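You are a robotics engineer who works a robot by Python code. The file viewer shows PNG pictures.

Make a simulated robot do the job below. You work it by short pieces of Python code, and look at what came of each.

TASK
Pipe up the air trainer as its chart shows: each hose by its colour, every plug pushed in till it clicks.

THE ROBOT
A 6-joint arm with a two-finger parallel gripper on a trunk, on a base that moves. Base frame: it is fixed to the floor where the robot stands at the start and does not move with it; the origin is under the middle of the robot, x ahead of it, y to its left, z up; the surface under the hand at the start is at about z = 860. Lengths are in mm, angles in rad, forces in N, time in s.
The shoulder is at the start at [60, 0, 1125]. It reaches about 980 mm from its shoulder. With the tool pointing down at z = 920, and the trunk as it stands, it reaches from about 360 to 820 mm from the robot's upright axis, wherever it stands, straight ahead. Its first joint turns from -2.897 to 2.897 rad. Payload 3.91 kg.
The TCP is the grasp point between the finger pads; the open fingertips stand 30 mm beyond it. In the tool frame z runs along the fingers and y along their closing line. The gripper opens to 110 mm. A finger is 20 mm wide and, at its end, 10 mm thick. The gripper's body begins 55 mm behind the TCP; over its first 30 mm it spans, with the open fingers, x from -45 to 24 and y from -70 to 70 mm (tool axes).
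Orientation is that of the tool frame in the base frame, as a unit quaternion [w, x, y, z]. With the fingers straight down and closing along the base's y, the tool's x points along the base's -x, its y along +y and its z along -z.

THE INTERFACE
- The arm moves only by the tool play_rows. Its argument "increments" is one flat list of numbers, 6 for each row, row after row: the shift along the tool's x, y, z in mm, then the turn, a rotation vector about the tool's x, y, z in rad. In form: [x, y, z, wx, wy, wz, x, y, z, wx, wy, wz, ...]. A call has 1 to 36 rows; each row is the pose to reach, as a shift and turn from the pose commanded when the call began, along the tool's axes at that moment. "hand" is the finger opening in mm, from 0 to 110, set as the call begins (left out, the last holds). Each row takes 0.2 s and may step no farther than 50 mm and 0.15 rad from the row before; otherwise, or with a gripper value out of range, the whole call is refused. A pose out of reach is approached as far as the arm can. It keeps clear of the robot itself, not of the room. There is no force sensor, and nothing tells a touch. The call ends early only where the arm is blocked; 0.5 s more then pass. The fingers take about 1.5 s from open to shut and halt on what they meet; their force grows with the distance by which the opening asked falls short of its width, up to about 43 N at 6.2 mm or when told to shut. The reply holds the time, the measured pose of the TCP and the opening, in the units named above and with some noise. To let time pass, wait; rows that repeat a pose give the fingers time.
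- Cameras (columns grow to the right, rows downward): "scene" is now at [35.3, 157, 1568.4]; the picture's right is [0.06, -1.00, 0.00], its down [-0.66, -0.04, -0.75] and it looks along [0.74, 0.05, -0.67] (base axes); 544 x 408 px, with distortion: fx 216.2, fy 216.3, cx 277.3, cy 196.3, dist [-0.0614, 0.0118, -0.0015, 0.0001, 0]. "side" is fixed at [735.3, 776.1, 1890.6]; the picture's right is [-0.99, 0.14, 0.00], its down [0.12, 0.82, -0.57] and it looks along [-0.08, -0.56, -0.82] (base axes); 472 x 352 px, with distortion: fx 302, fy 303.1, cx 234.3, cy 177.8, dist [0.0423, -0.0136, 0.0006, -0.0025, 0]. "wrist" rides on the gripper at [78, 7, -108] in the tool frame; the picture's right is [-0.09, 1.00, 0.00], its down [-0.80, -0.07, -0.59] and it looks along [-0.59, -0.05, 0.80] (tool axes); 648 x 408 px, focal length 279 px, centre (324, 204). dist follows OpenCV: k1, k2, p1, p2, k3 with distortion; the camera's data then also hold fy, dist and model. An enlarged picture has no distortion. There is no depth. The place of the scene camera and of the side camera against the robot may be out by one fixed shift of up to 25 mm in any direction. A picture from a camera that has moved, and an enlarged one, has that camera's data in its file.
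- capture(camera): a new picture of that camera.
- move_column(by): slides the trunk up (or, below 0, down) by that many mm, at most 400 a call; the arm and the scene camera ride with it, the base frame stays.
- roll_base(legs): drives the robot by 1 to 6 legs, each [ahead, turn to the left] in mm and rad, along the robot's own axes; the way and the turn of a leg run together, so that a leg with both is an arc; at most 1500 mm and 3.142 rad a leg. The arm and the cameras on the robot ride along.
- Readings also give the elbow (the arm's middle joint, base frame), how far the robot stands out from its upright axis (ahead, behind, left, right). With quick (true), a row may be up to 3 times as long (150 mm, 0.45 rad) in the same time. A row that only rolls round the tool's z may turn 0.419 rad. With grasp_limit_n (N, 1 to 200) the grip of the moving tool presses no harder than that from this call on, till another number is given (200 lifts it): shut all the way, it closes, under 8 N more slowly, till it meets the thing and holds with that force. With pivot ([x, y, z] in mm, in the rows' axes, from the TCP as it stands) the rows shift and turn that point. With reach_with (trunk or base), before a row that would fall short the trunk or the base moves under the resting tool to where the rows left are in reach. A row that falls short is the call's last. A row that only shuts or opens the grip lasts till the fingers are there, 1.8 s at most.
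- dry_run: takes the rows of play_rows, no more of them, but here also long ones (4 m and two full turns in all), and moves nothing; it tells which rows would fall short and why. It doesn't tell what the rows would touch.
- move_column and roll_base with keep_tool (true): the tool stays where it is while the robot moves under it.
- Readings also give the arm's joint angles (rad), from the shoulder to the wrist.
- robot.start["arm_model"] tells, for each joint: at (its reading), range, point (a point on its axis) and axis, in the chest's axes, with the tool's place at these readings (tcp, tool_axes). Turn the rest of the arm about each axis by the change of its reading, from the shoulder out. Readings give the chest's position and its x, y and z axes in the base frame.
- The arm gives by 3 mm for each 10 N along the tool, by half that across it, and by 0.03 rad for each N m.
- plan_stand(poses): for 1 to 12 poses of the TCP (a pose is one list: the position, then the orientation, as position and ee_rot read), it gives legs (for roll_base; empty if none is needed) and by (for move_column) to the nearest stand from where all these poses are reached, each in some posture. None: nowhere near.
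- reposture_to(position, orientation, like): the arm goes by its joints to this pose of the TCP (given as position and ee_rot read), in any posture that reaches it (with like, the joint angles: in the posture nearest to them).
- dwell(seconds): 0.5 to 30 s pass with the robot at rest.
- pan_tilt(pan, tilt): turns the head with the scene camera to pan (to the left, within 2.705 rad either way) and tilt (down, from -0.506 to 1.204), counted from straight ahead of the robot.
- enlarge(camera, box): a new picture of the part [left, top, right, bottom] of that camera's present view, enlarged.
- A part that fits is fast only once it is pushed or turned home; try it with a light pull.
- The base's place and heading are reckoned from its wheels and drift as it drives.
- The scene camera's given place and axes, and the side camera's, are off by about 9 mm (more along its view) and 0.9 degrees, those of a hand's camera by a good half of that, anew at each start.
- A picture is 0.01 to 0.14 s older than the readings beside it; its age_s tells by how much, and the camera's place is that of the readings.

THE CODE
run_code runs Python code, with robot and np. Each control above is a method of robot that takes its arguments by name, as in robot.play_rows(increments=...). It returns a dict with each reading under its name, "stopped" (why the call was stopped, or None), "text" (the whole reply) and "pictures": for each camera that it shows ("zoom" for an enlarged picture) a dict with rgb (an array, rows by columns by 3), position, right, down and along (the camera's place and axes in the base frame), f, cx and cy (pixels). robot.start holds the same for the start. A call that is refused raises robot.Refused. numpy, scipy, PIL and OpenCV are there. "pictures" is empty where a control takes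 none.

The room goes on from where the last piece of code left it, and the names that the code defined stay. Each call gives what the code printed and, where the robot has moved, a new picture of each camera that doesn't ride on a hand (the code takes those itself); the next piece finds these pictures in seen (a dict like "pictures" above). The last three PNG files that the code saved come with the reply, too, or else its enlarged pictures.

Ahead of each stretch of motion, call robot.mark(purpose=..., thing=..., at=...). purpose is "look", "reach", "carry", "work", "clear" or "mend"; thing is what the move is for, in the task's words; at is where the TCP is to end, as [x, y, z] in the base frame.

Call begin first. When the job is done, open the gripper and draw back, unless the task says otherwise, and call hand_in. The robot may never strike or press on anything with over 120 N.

Request:
begin()

```text
The code runs in /workdir/runs/start0.
clock: 0.0
position: [354.9, -225.0, 1126.0]
ee_rot: [0.0, 0.0, 1.0, 0.0]
grip_width: 110.1
joint angles: [0.653, 0.035, 0.0, 2.18, 0.0, 0.927, -0.653]
elbow: [103.0, -32.1, 1521.8]
trunk travel left (down, up): [-550.0, 60.0]
robot x, y, heading: [-1.0, 1.0, -0.003]
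stands out: [413.0, 260.0, 263.0, 295.0]
chest position: [0.0, -0.2, 1126.0]
chest axes: [[1.0, 0.0001, 0.0], [-0.0001, 1.0, 0.0], [0.0, 0.0, 1.0]]
head pan, tilt: [0.063, 0.728]
at 0 s; pictures: scene, side
```

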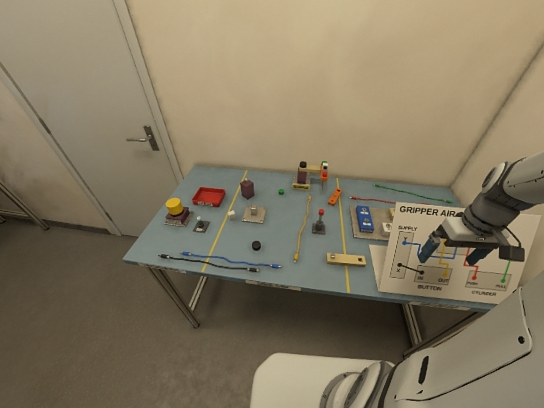

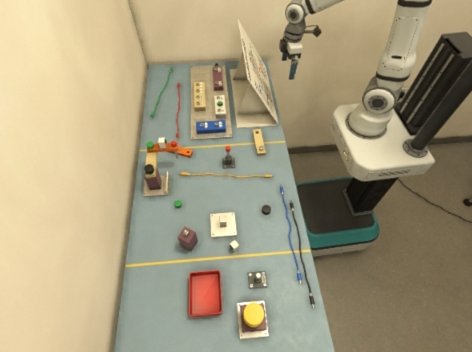

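```python
from PIL import Image
import cv2, json
print({k:v for k,v in robot.start.items() if k not in('pictures',)})
def sv(p,name,scale=1):
    im=Image.fromarray(p['rgb'])
    if scale!=1: im=im.resize((int(im.width*scale),int(im.height*scale)),Image.LANCZOS)
    im.save(name)
r=robot.enlarge(camera='scene',box=[360,180,544,318]); z1=r['pictures']['zoom']; sv(z1,'a.png')
print({k:v for k,v in z1.items() if k!='rgb'}, z1['rgb'].shape)
r=robot.enlarge(camera='side',box=[140,50,270,150]); z2=r['pictures']['zoom']; sv(z2,'b.png')
r=robot.capture(camera='wrist'); w0=r['pictures']['wrist']; sv(w0,'c.png',2)
print({k:v for k,v in w0.items() if k!='rgb'})
```

```text
{'stopped': None, 'text': 'clock: 0.0\nposition: [354.9, -225.0, 1126.0]\nee_rot: [0.0, 0.0, 1.0, 0.0]\ngrip_width: 110.1\njoint angles: [0.653, 0.035, 0.0, 2.18, 0.0, 0.927, -0.653]\nelbow: [103.0, -32.1, 1521.8]\ntrunk travel left (down, up): [-550.0, 60.0]\nrobot x, y, heading: [-1.0, 1.0, -0.003]\nstands out: [413.0, 260.0, 263.0, 295.0]\nchest position: [0.0, -0.2, 1126.0]\nchest axes: [[1.0, 0.0001, 0.0], [-0.0001, 1.0, 0.0], [0.0, 0.0, 1.0]]\nhead pan, tilt: [0.063, 0.728]', 'clock': 0.0, 'position': [354.9, -225.0, 1126.0], 'ee_rot': [0.0, 0.0, 1.0, 0.0], 'grip_width': 110.1, 'joint angles': [0.653, 0.035, 0.0, 2.18, 0.0, 0.927, -0.653], 'elbow': [103.0, -32.1, 1521.8], 'trunk travel left (down, up)': [-550.0, 60.0], 'robot x, y, heading': [-1.0, 1.0, -0.003], 'stands out': [413.0, 260.0, 263.0, 295.0], 'chest position': [0.0, -0.2, 1126.0], 'chest axes': [[1.0, 0.0001, 0.0], [-0.0001, 1.0, 0.0], [0.0, 0.0, 1.0]], 'head pan, tilt': [0.063, 0.728], 'arm_model': {'at': [0.6531, 0.03543, 0.0, 2.17939, 0.0, 0.92677, -0.6531], 'range': [[-2.86234, 2.86234], [-1.46608, 2.05949], [0.0, 0.0], [0.03491, 2.56563],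 [-2.86234, 2.86234], [-2.00713, 2.00713], [-3.00197, 3.00197]], 'point': [[60.0, 0.0, -159.8], [60.0, 0.0, 0.2], [63.3, -2.6, 120.1], [101.2, -31.6, 398.6], [194.4, -102.9, 357.7], [354.2, -225.1, 206.6], [354.2, -225.1, 136.6]], 'axis': [[0.0, 0.0, -1.0], [0.6076, 0.7942, 0.0], [0.0, 0.0, 0.0], [0.6076, 0.7942, 0.0], [0.6351, -0.4859, -0.6005], [0.6076, 0.7943, 0.0], [0.0, 0.0, -1.0]], 'slides': [False, False, False, False, False, False, False], 'tcp': [354.2, -225.1, 1.6], 'tool_axes': [[-1.0, 0.0, 0.0], [0.0, 1.0, 0.0], [0.0, 0.0, -1.0]]}}
{'position': array([  35.3,  157. , 1568.4]), 'right': array([ 0.0625, -0.998 ,  0.    ]), 'down': array([-0.6644, -0.0416, -0.7462]), 'along': array([ 0.7448,  0.0467, -0.6657]), 'f': 570.5, 'cx': -220.3, 'cy': 51.8, 'age_s': 0.032} (410, 544, 3)
{'position': array([ 276.2, -218.4, 1234.3]), 'right': array([0.0885, 0.996 , 0.0019]), 'down': array([ 0.8005, -0.0723,  0.595 ]), 'along': array([ 0.5928, -0.0511, -0.8037]), 'f': 279.3, 'cx': 324.0, 'cy': 204.0, 'age_s': 0.029}
at 0 s; pictures: a.png, b.png, c.png
```

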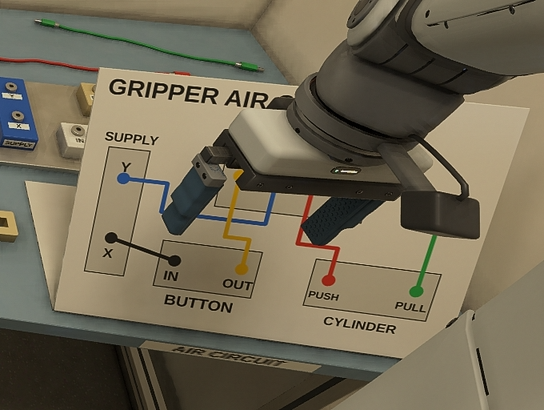

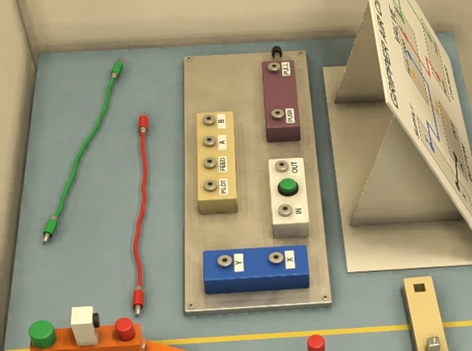

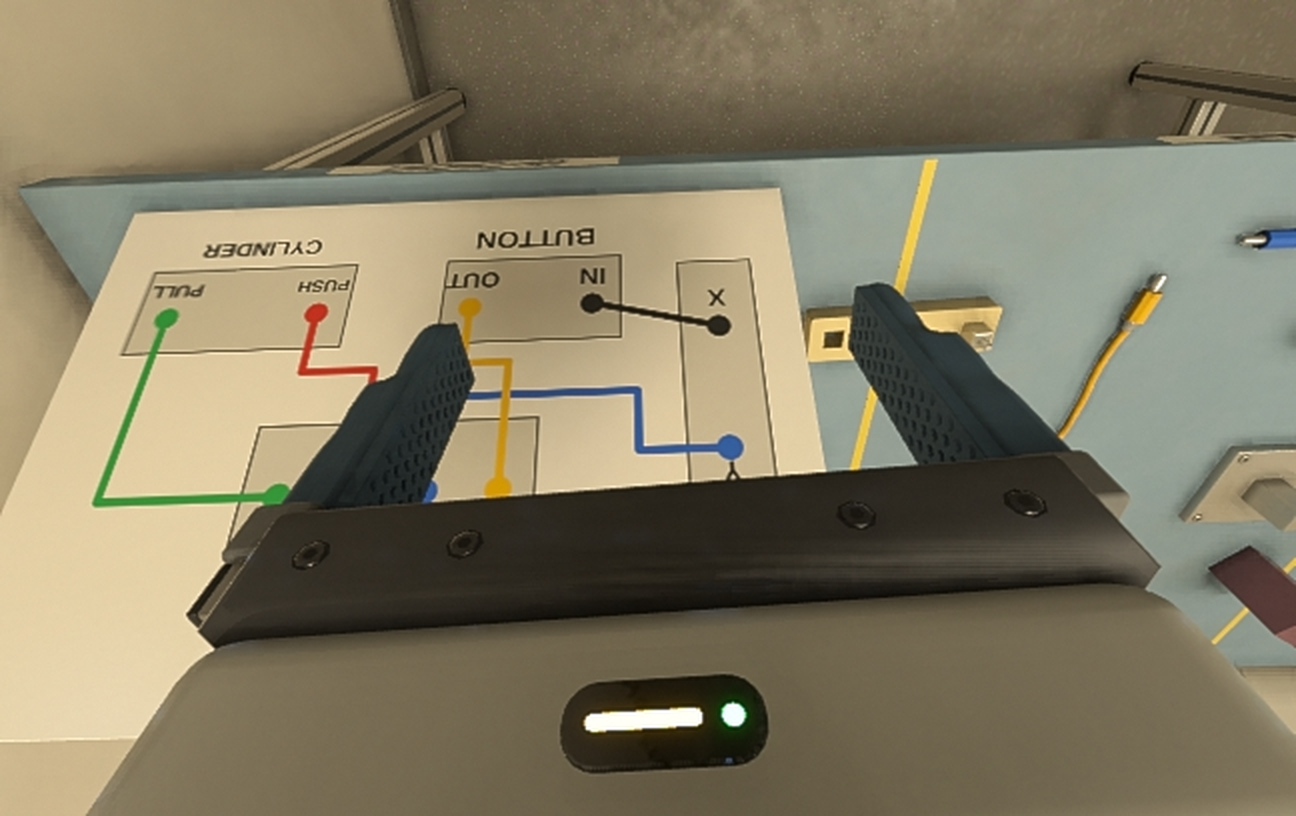

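```python
def zoom(cam,box,name=None,scale=2):
    r=robot.enlarge(camera=cam,box=list(box)); p=r['pictures']['zoom']
    if name: sv(p,name,scale)
    return p
zs1=zoom('side',[180,60,250,140],'a.png')
zs2=zoom('side',[225,15,300,130],'b.png')
zc1=zoom('scene',[345,180,435,248],'c.png')
```

```text
at 0 s; pictures: a.png, b.png, c.png
```

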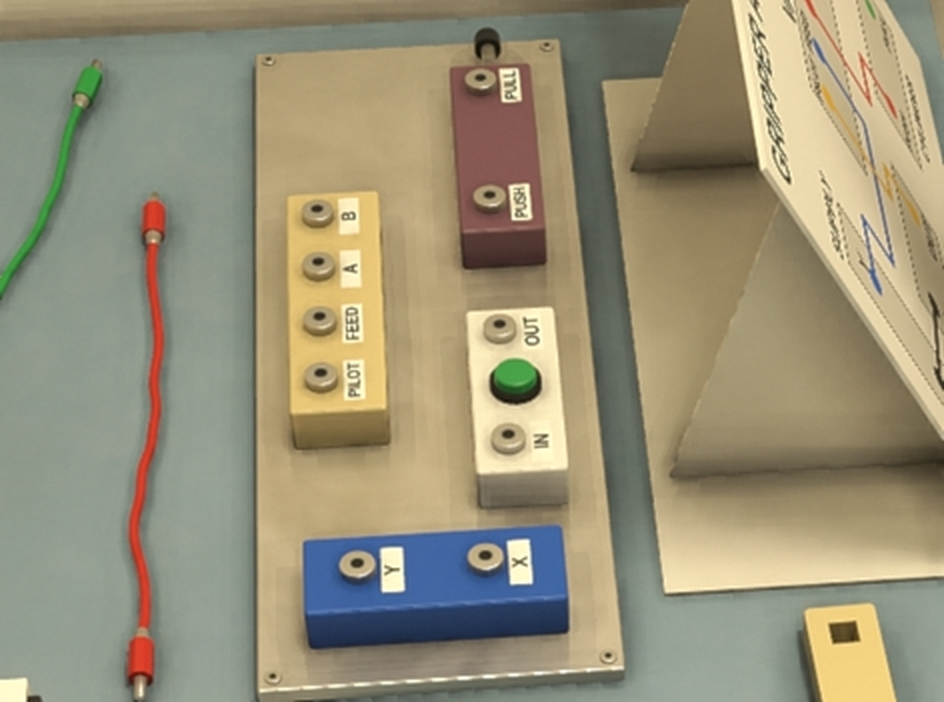

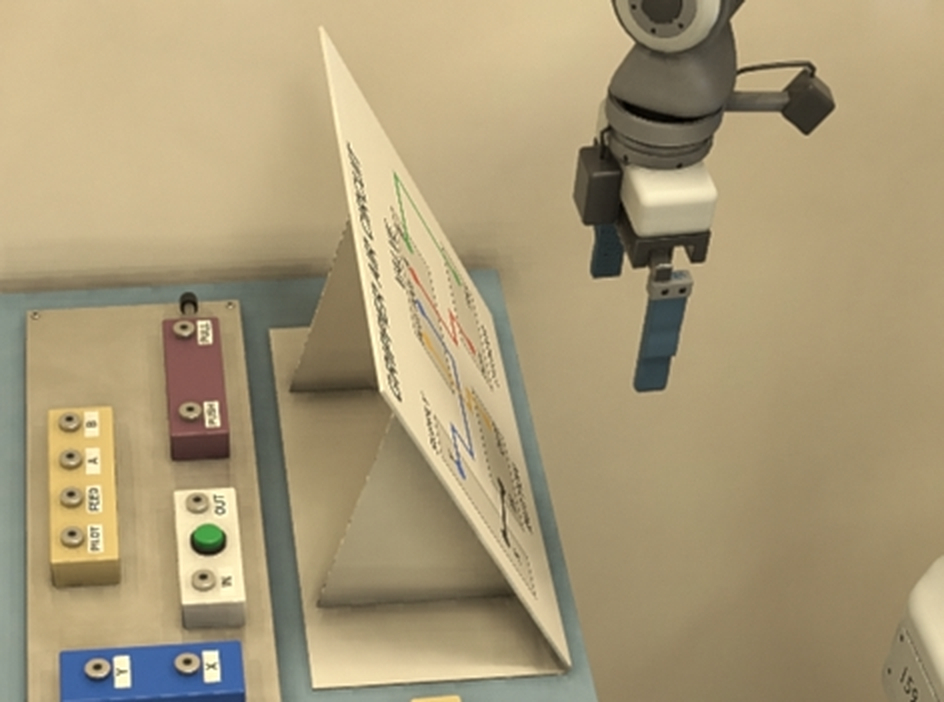

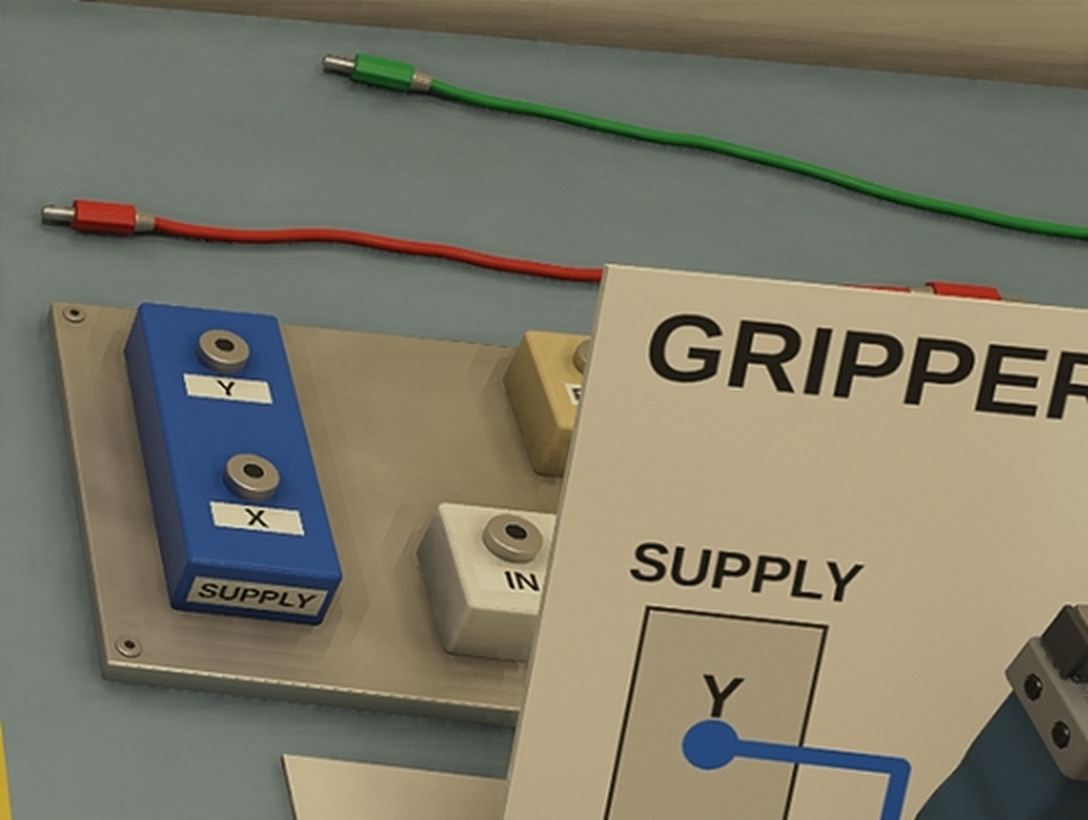

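```python
zs3=zoom('side',[170,135,290,225],'a.png')
zs4=zoom('side',[250,175,350,320],'b.png')
zc2=zoom('scene',[150,185,330,300],'c.png')
for z in (zs1,zs2,zs3,zs4,zc1,zc2): print(z['rgb'].shape,z['f'],z['cx'],z['cy'])
print({k:v for k,v in robot.start['pictures']['scene'].items() if k!='rgb'})
```

```text
(351, 472, 3) 1337.3 321.0 516.9
(351, 472, 3) 936.8 148.4 498.4
(351, 472, 3) 1182.3 252.2 166.9
(351, 472, 3) 739.9 75.2 6.8
(410, 544, 3) 1235.4 -389.4 98.7
(410, 544, 3) 633.5 386.5 63.7
{'position': array([  35.3,  157. , 1568.4]), 'right': array([ 0.0625, -0.998 ,  0.    ]), 'down': array([-0.6644, -0.0416, -0.7462]), 'along': array([ 0.7448,  0.0467, -0.6657]), 'f': 216.2, 'cx': 277.3, 'cy': 196.3, 'fy': 216.3, 'dist': array([-0.0614,  0.0118, -0.0015,  0.0001,  0.    ]), 'model': 'radial', 'age_s': 0.032}
at 0 s; pictures: a.png, b.png, c.png
```

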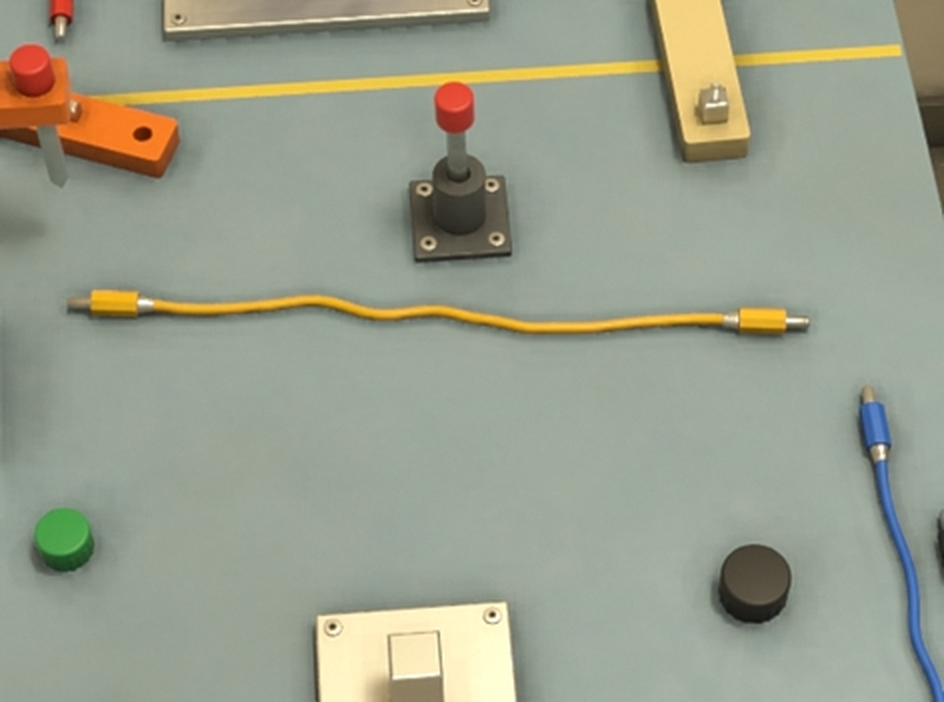

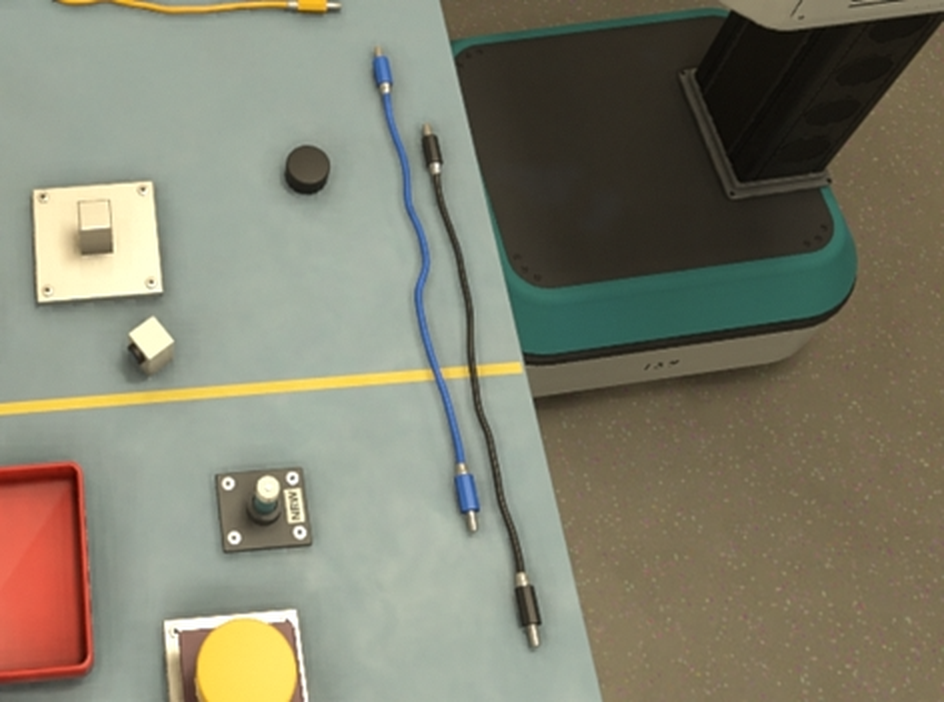

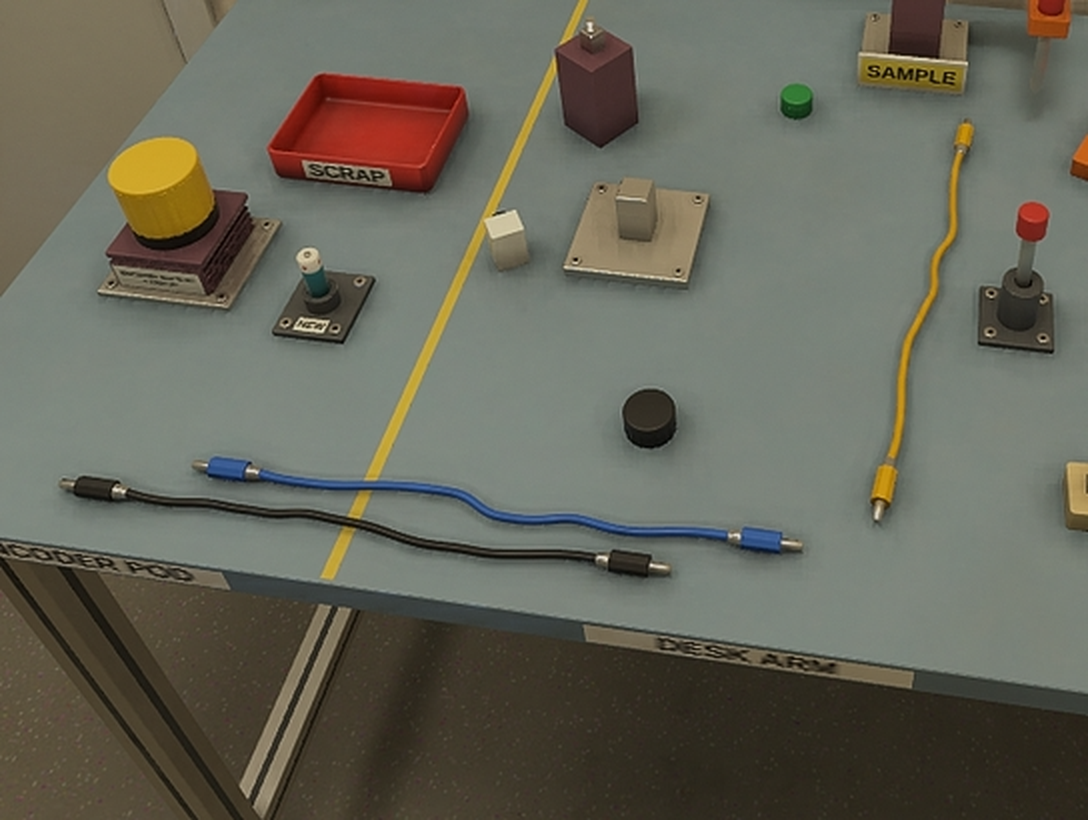

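```python
np.set_printoptions(precision=1,suppress=True,linewidth=160)
from scipy.spatial.transform import Rotation as Rot
def ray(p,u,v,s=1):
    # pixel coords in picture scaled by s (PIL resize)
    u=(u+0.5)/s-0.5; v=(v+0.5)/s-0.5
    if 'dist' in p:
        K=np.array([[p['f'],0,p['cx']],[0,p['fy'],p['cy']],[0,0,1]])
        x,y=cv2.undistortPoints(np.array([[[u,v]]],float),K,np.array(p['dist'],float))[0,0]
    else:
        x=(u-p['cx'])/p['f']; y=(v-p['cy'])/p['f']
    d=np.array(p['along'])+x*np.array(p['right'])+y*np.array(p['down'])
    return np.array(p['position'],float),d/np.linalg.norm(d)
def onz(p,u,v,z,s=1):
    o,d=ray(p,u,v,s); return o+d*(z-o[2])/d[2]
def tri(*rays):
    A=np.zeros((3,3));b=np.zeros(3)
    for o,d in rays:
        M=np.eye(3)-np.outer(d,d);A+=M;b+=M@o
    X=np.linalg.solve(A,b)
    return X,[float(np.round(np.linalg.norm(np.cross(X-o,d)),1)) for o,d in rays]
def proj(p,X,s=1):
    X=np.asarray(X,float)-np.array(p['position'])
    x=X@np.array(p['right']);y=X@np.array(p['down']);z=X@np.array(p['along'])
    return np.array([(p['f']*x/z+p['cx']+.5)*s-.5,(p['f']*y/z+p['cy']+.5)*s-.5]).T
pairs={
'Y':(ray(zs1,357,563,2),ray(zc1,224,345,2)),
'X':(ray(zs1,485,555,2),ray(zc1,253,471,2)),
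'IN':(ray(zs1,508,434,2),ray(zc1,516,532,2)),
'screwFL':(ray(zs1,608,656,2),ray(zc1,128,646,2)),
'screwBL':(ray(zs1,273,677,2),ray(zc1,73,314,2)),
'redL':(ray(zs1,141,660,2),ray(zc1,105,216,2)),
'yelFar':(ray(zs3,114,303,2),ray(zc2,964,135,2)),
'yelNear':(ray(zs3,762,321,2),ray(zc2,884,484,2)),
'blueR':(ray(zs4,383,70,2),ray(zc2,761,540,2)),
'blueL':(ray(zs4,466,493,2),ray(zc2,229,469,2)),
'blackR':(ray(zs4,432,149,2),ray(zc2,629,563,2)),
'blackL':(ray(zs4,527,604,2),ray(zc2,97,488,2)),
'chartTopL':(ray(zs2,383,390,2),ray(zc1,606,266,2)),
'chartBaseBL':(ray(zs2,313,686,2),ray(zc1,284,756,2)),
}
for k,v in pairs.items(): print(k,*tri(*v))
print('wrist')
for k,(u,v) in dict(yelNear=(1145,307),yeltip=(1159,277),bluetip=(1238,240)).items(): print(k,onz(w0,u,v,867,2))
print(onz(zs3,762,321,867,2),onz(zc2,884,484,867,2))
for k,(u,v) in dict(PULL=(480,78),PUSH=(489,195),OUT=(499,325),IN=(508,434),X=(485,555),Y=(357,563),B=(317,210),A=(318,263),FEED=(319,318),PILOT=(321,374)).items(): print(k,onz(zs1,u,v,905,2))
```

```text
Y [ 736.5 -194.4  896.8] [10.3, 10.3]
X [ 671.2 -189.8  897.1] [10.7, 10.7]
IN [ 649.5 -278.1  894.8] [10.8, 10.8]
screwFL [ 614.  -141.2  864.5] [11.5, 11.5]
screwBL [ 785.5 -153.9  863.3] [10.4, 10.4]
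redL [ 852.7 -181.1  857.9] [9.7, 9.7]
yelFar [832.4  41.1 865. ] [8.8, 8.8]
yelNear [494.5 106.4 869. ] [11.5, 11.5]
blueR [449.6 180.1 872.6] [13.1, 13.1]
blueL [472.8 518.9 877.7] [11.4, 11.4]
blackR [428.4 257.5 874.6] [13.2, 13.2]
blackL [452.7 594.2 879.6] [11.0, 11.0]
chartTopL [ 537.6 -185.9 1124.2] [8.8, 8.8]
chartBaseBL [ 576.8 -190.1  855.5] [12.5, 12.5]
wrist
yelNear [488.5 123.6 867. ]
yeltip [465.4 123.2 867. ]
bluetip [442.7 164.1 867. ]
[499.1  93.4 867. ] [486.8 115.3 867. ]
PULL [ 634.4 -584.3  905. ]
PUSH [ 641.1 -477.3  905. ]
OUT [ 647.9 -367.6  905. ]
IN [ 653.  -282.2  905. ]
X [ 674.8 -196.2  905. ]
Y [ 739.8 -200.   905. ]
B [ 738.9 -478.3  905. ]
A [ 741.8 -432.9  905. ]
FEED [ 744.7 -387.4  905. ]
PILOT [ 747.1 -342.6  905. ]
at 0 s; pictures: none, as the robot has not moved
```

```python
zs5=zoom('side',[228,40,288,120],'a.png',2)
zs6=zoom('side',[260,0,338,85],'b.png',2)
zs7=zoom('side',[100,0,472,280],'c.png',2)
```

```text
at 0 s; pictures: a.png, b.png, c.png
```

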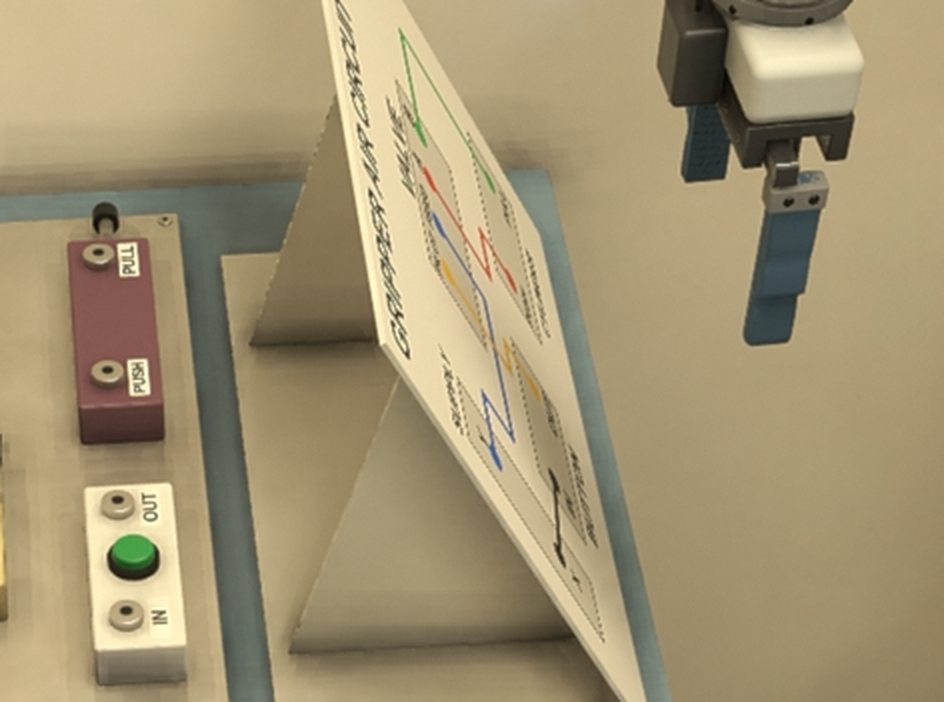

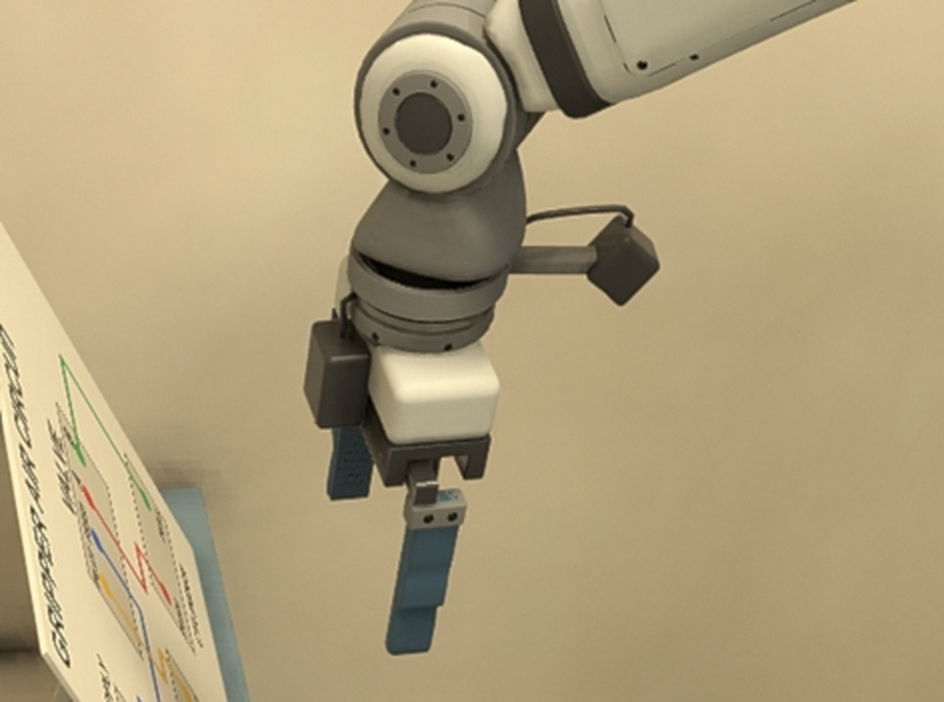

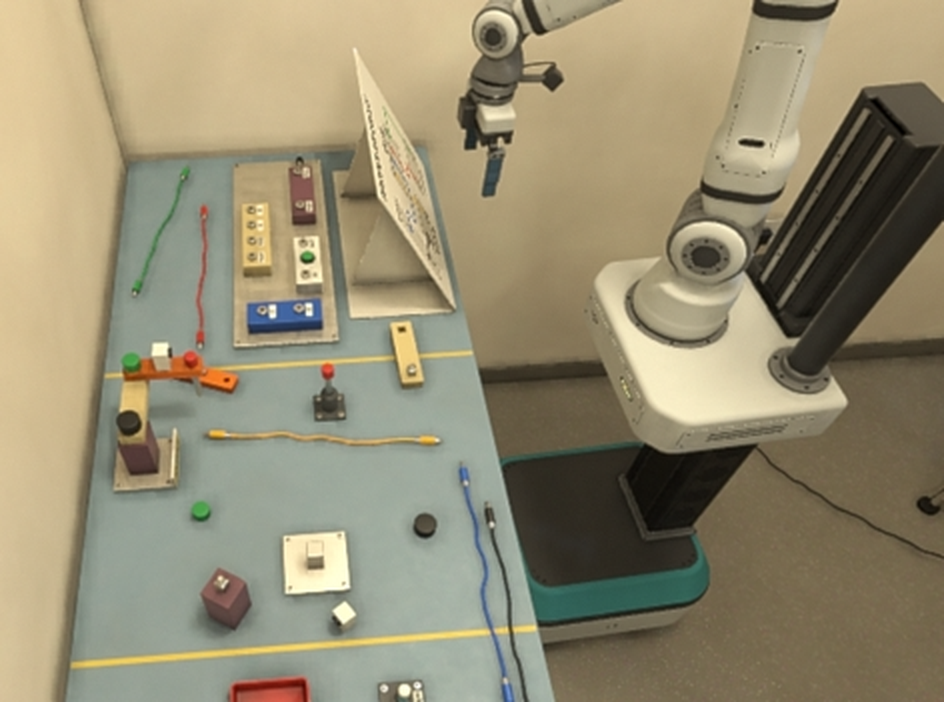

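```python
zc3=zoom('scene',[410,195,530,285],'a.png',2)
zc4=zoom('scene',[270,120,544,330],'b.png',2)
zw1=zoom('wrist',[100,100,550,330],'c.png',2)
```

```text
at 0 s; pictures: a.png, b.png, c.png
```

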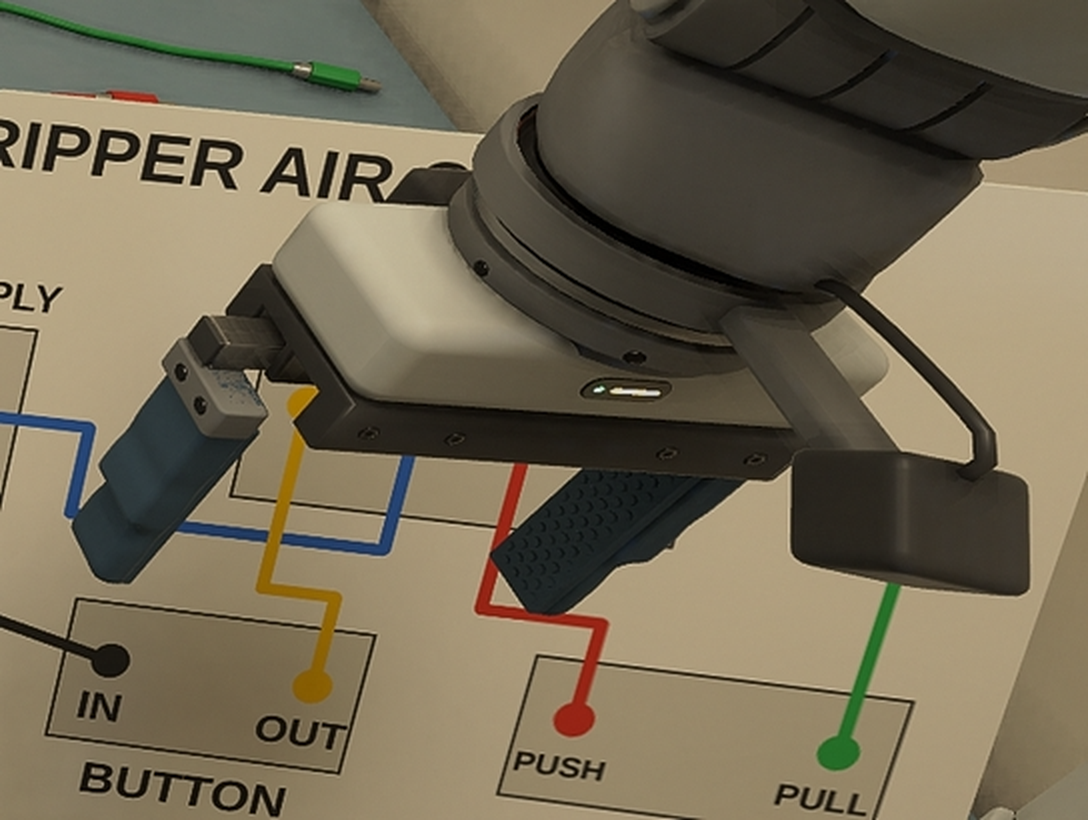

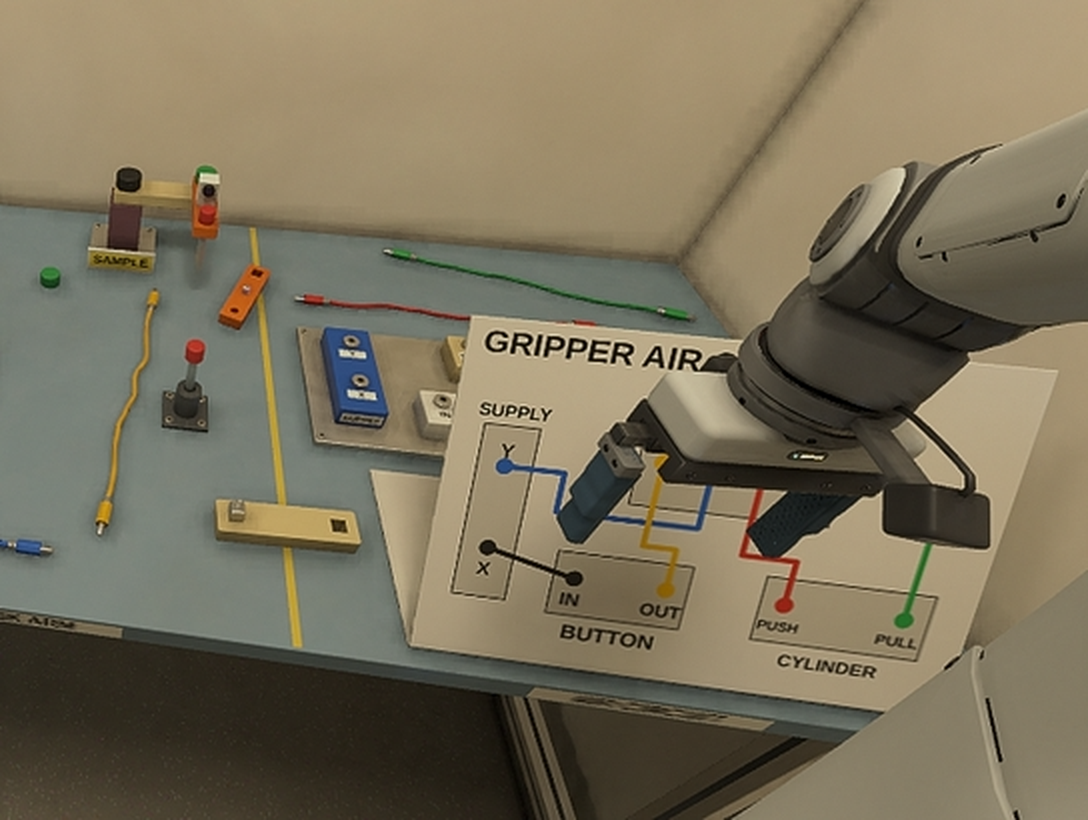

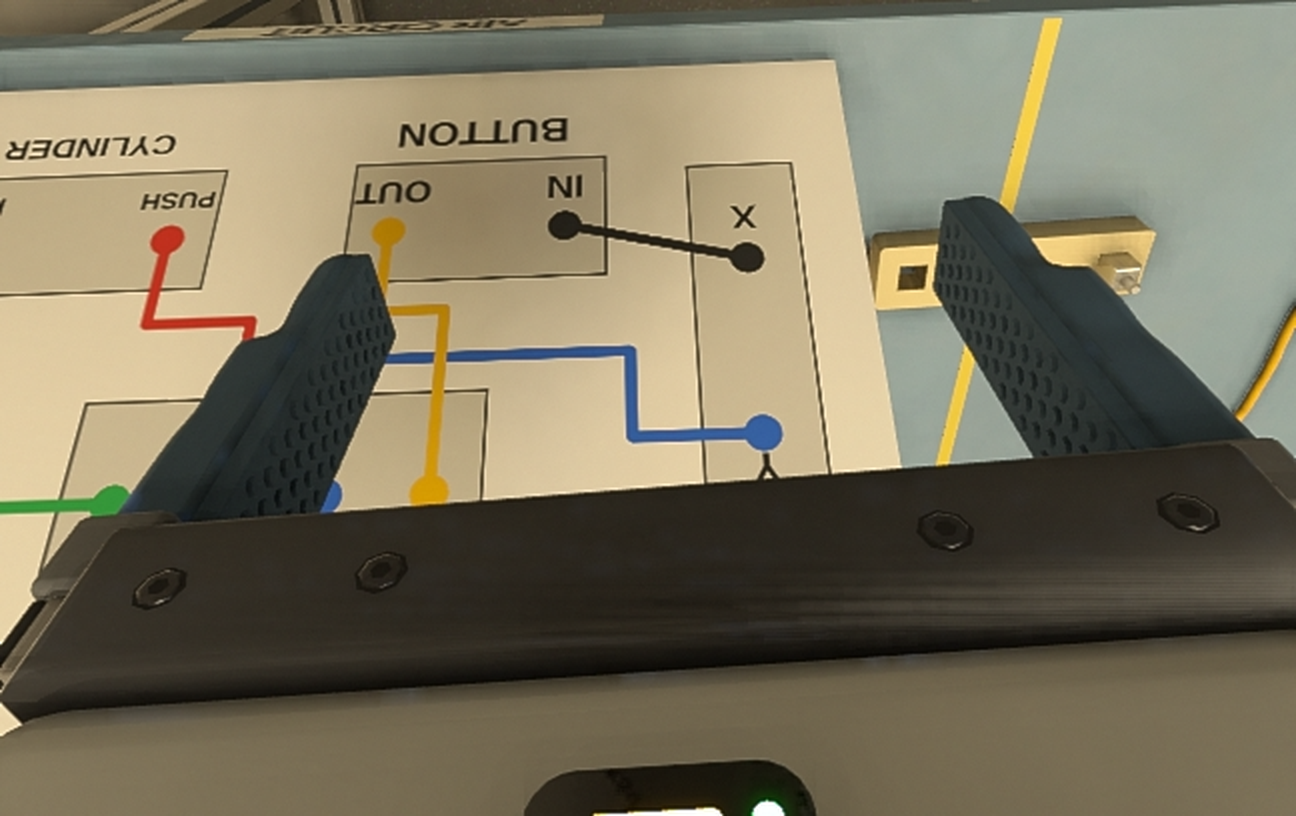

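```python
def ony(p,u,v,y,s=1):
    o,d=ray(p,u,v,s); return o+d*(y-o[1])/d[1]
print('side fingertip',proj(zs6,[[344.9,-160,1096],[364.9,-160,1096],[344.9,-280,1096],[364.9,-280,1096]],2))
print('wrist ft',proj(zw1,[[344.9,-170,1096],[364.9,-170,1096],[344.9,-280,1096],[364.9,-280,1096]],2))
print('scene ft',proj(zc3,[[344.9,-160,1096],[364.9,-160,1096],[344.9,-280,1096],[364.9,-280,1096]],2))
for k,(u,v,y) in dict(ftR=(430,653,-160),ftL=(388,654,-160),camC=(622,265,-200),camB=(622,305,-200),camR=(659,262,-200),camT=(628,225,-200),camL=(586,268,-200),j6=(424,123,-175),boxBL=(318,427,-205),boxTL=(318,340,-205),railL=(385,487,-165),railR=(485,480,-165),bodyTR=(497,385,-165)).items(): print(k,ony(zs6,u,v,y,2))
print('table corners side',onz(zs7,128,162,860,2),onz(zs7,427,147,860,2),onz(zs7,541,630,860,2),onz(zs7,71,666,860,2))
print('table corners scene',onz(zc4,678,262,860,2),onz(zc4,298,649,860,2),onz(zc4,253,228,860,2))
print('chartTR',tri(ray(zs2,322,27,2),ray(zc4,1058,371,2)))
print('chartBL',tri(ray(zs2,568,668,2),ray(zc4,411,646,2)),onz(w0,779,188,862,2),onz(w0,135,213,862,2))
print('greenL',tri(ray(zs7,137,289,2),ray(zc4,400,253,2)),'greenR',tri(ray(zs7,185,174,2),ray(zc4,679,315,2)))
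print('redR',onz(zs1,153,215,867,2),'redL',onz(zs1,141,660,867,2),onz(zc1,105,216,867,2))
print('supports',onz(zs2,292,390,862,2),onz(zs2,320,605,862,2))
print('joystick',tri(ray(zs3,454,95,2),ray(zc2,1033,212,2)))
print('press red',tri(ray(zs7,190,358,2),ray(zc4,207,211,2)),'black',tri(ray(zs7,128,421,2),ray(zc4,128,175,2)),'green',tri(ray(zs7,131,360,2),ray(zc4,207,170,2)))
print('orange',onz(zs7,237,378,872,2),onz(zc4,228,320,872,2),onz(zc4,260,268,872,2))
print('key',onz(w0,810,320,872,2),onz(w0,1000,305,872,2))
sc0=robot.start['pictures']['scene']
print('chest corners',tri(ray(zs7,596,275,2),ray(zs7,596,275,2)) if 0 else '', [onz(zs7,u,v,950,2) for u,v in [(600,270),(650,425),(835,395)]],[onz(sc0,u,v,950) for u,v in [(262,362),(275,353),(380,362)]])
print('base',[onz(zs7,u,v,250,2) for u,v in [(505,460),(535,590),(705,550)]])
```

```text
side fingertip [[457.7 716.4]
 [416.7 720.4]
 [395.5 561.2]
 [356.6 564.7]]
wrist ft [[936.6 211.1]
 [924.  303.2]
 [357.5 258.4]
 [386.5 344. ]]
scene ft [[  9.6 550.3]
 [-16.2 494.3]
 [413.2 572.2]
 [376.1 515. ]]
ftR [ 364.8 -160.  1134.5]
ftL [ 385.  -160.  1136.2]
camC [ 297.6 -200.  1293.2]
camB [ 293.4 -200.  1275. ]
camR [ 281.5 -200.  1293.2]
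camT [ 299.1 -200.  1310.7]
camL [ 313.3 -200.  1293.2]
j6 [ 403.2 -175.  1373.8]
boxBL [ 419.1 -205.  1225.9]
boxTL [ 424.4 -205.  1267.5]
railL [ 398. -165. 1221.]
railR [ 353.2 -165.  1220.1]
bodyTR [ 356.4 -165.  1265.5]
table corners side [ 992.7 -730.4  860. ] [ 336.3 -689.5  860. ] [406.6 427.6 860. ] [1054.2  384.8  860. ]
table corners scene [ 953.9 -707.2  860. ] [360.9 -59.8 860. ] [ 997.7 -110.8  860. ]
chartTR (array([ 509.5, -636.3, 1114.6]), [7.8, 7.8])
chartBL (array([ 381.9, -178.4,  856. ]), [14.4, 14.4]) [ 382.9 -143.   862. ] [ 361.1 -564.1  862. ]
greenL (array([ 968.7, -329. ,  853. ]), [8.1, 8.1]) greenR (array([ 871.1, -683. ,  840.3]), [8.9, 8.9])
redR [ 834.7 -536.   867. ] redL [ 855.4 -185.1  867. ] [ 831.9 -167.4  867. ]
supports [ 547.6 -544.8  862. ] [ 563.1 -284.1  862. ]
joystick (array([644.9,  13.3, 967.5]), [10.5, 10.5])
press red (array([854.6, -13.7, 996.4]), [8.0, 8.0]) black (array([949.5,  82.8, 984. ]), [7.5, 7.5]) green (array([943.4, -21.2, 999.7]), [6.8, 6.8])
orange [796.7 -78.3 872. ] [779.3 -45.2 872. ] [ 888.2 -102.6  872. ]
key [ 474.7 -118.2  872. ] [474.7  15.4 872. ]
chest corners  [array([ 142.6, -166.3,  950. ]), array([179.2, 169.1, 950. ]), array([-127. ,  155.4,  950. ])] [array([138.9, 199.7, 950. ]), array([159.3, 170.4, 950. ]), array([152.6, -79.5, 950. ])]
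base [array([ 173.1, -230.3,  250. ]), array([198.3, 126.8, 250. ]), array([-229.5,   86.3,  250. ])]
at 0 s; pictures: none, as the robot has not moved
```

```python
zc5=zoom('scene',[370,280,500,380],'a.png',2)
zw2=zoom('wrist',[380,50,648,280],'b.png',2)
zs8=zoom('side',[320,80,472,260],'c.png',2)
```

```text
at 0 s; pictures: a.png, b.png, c.png
```

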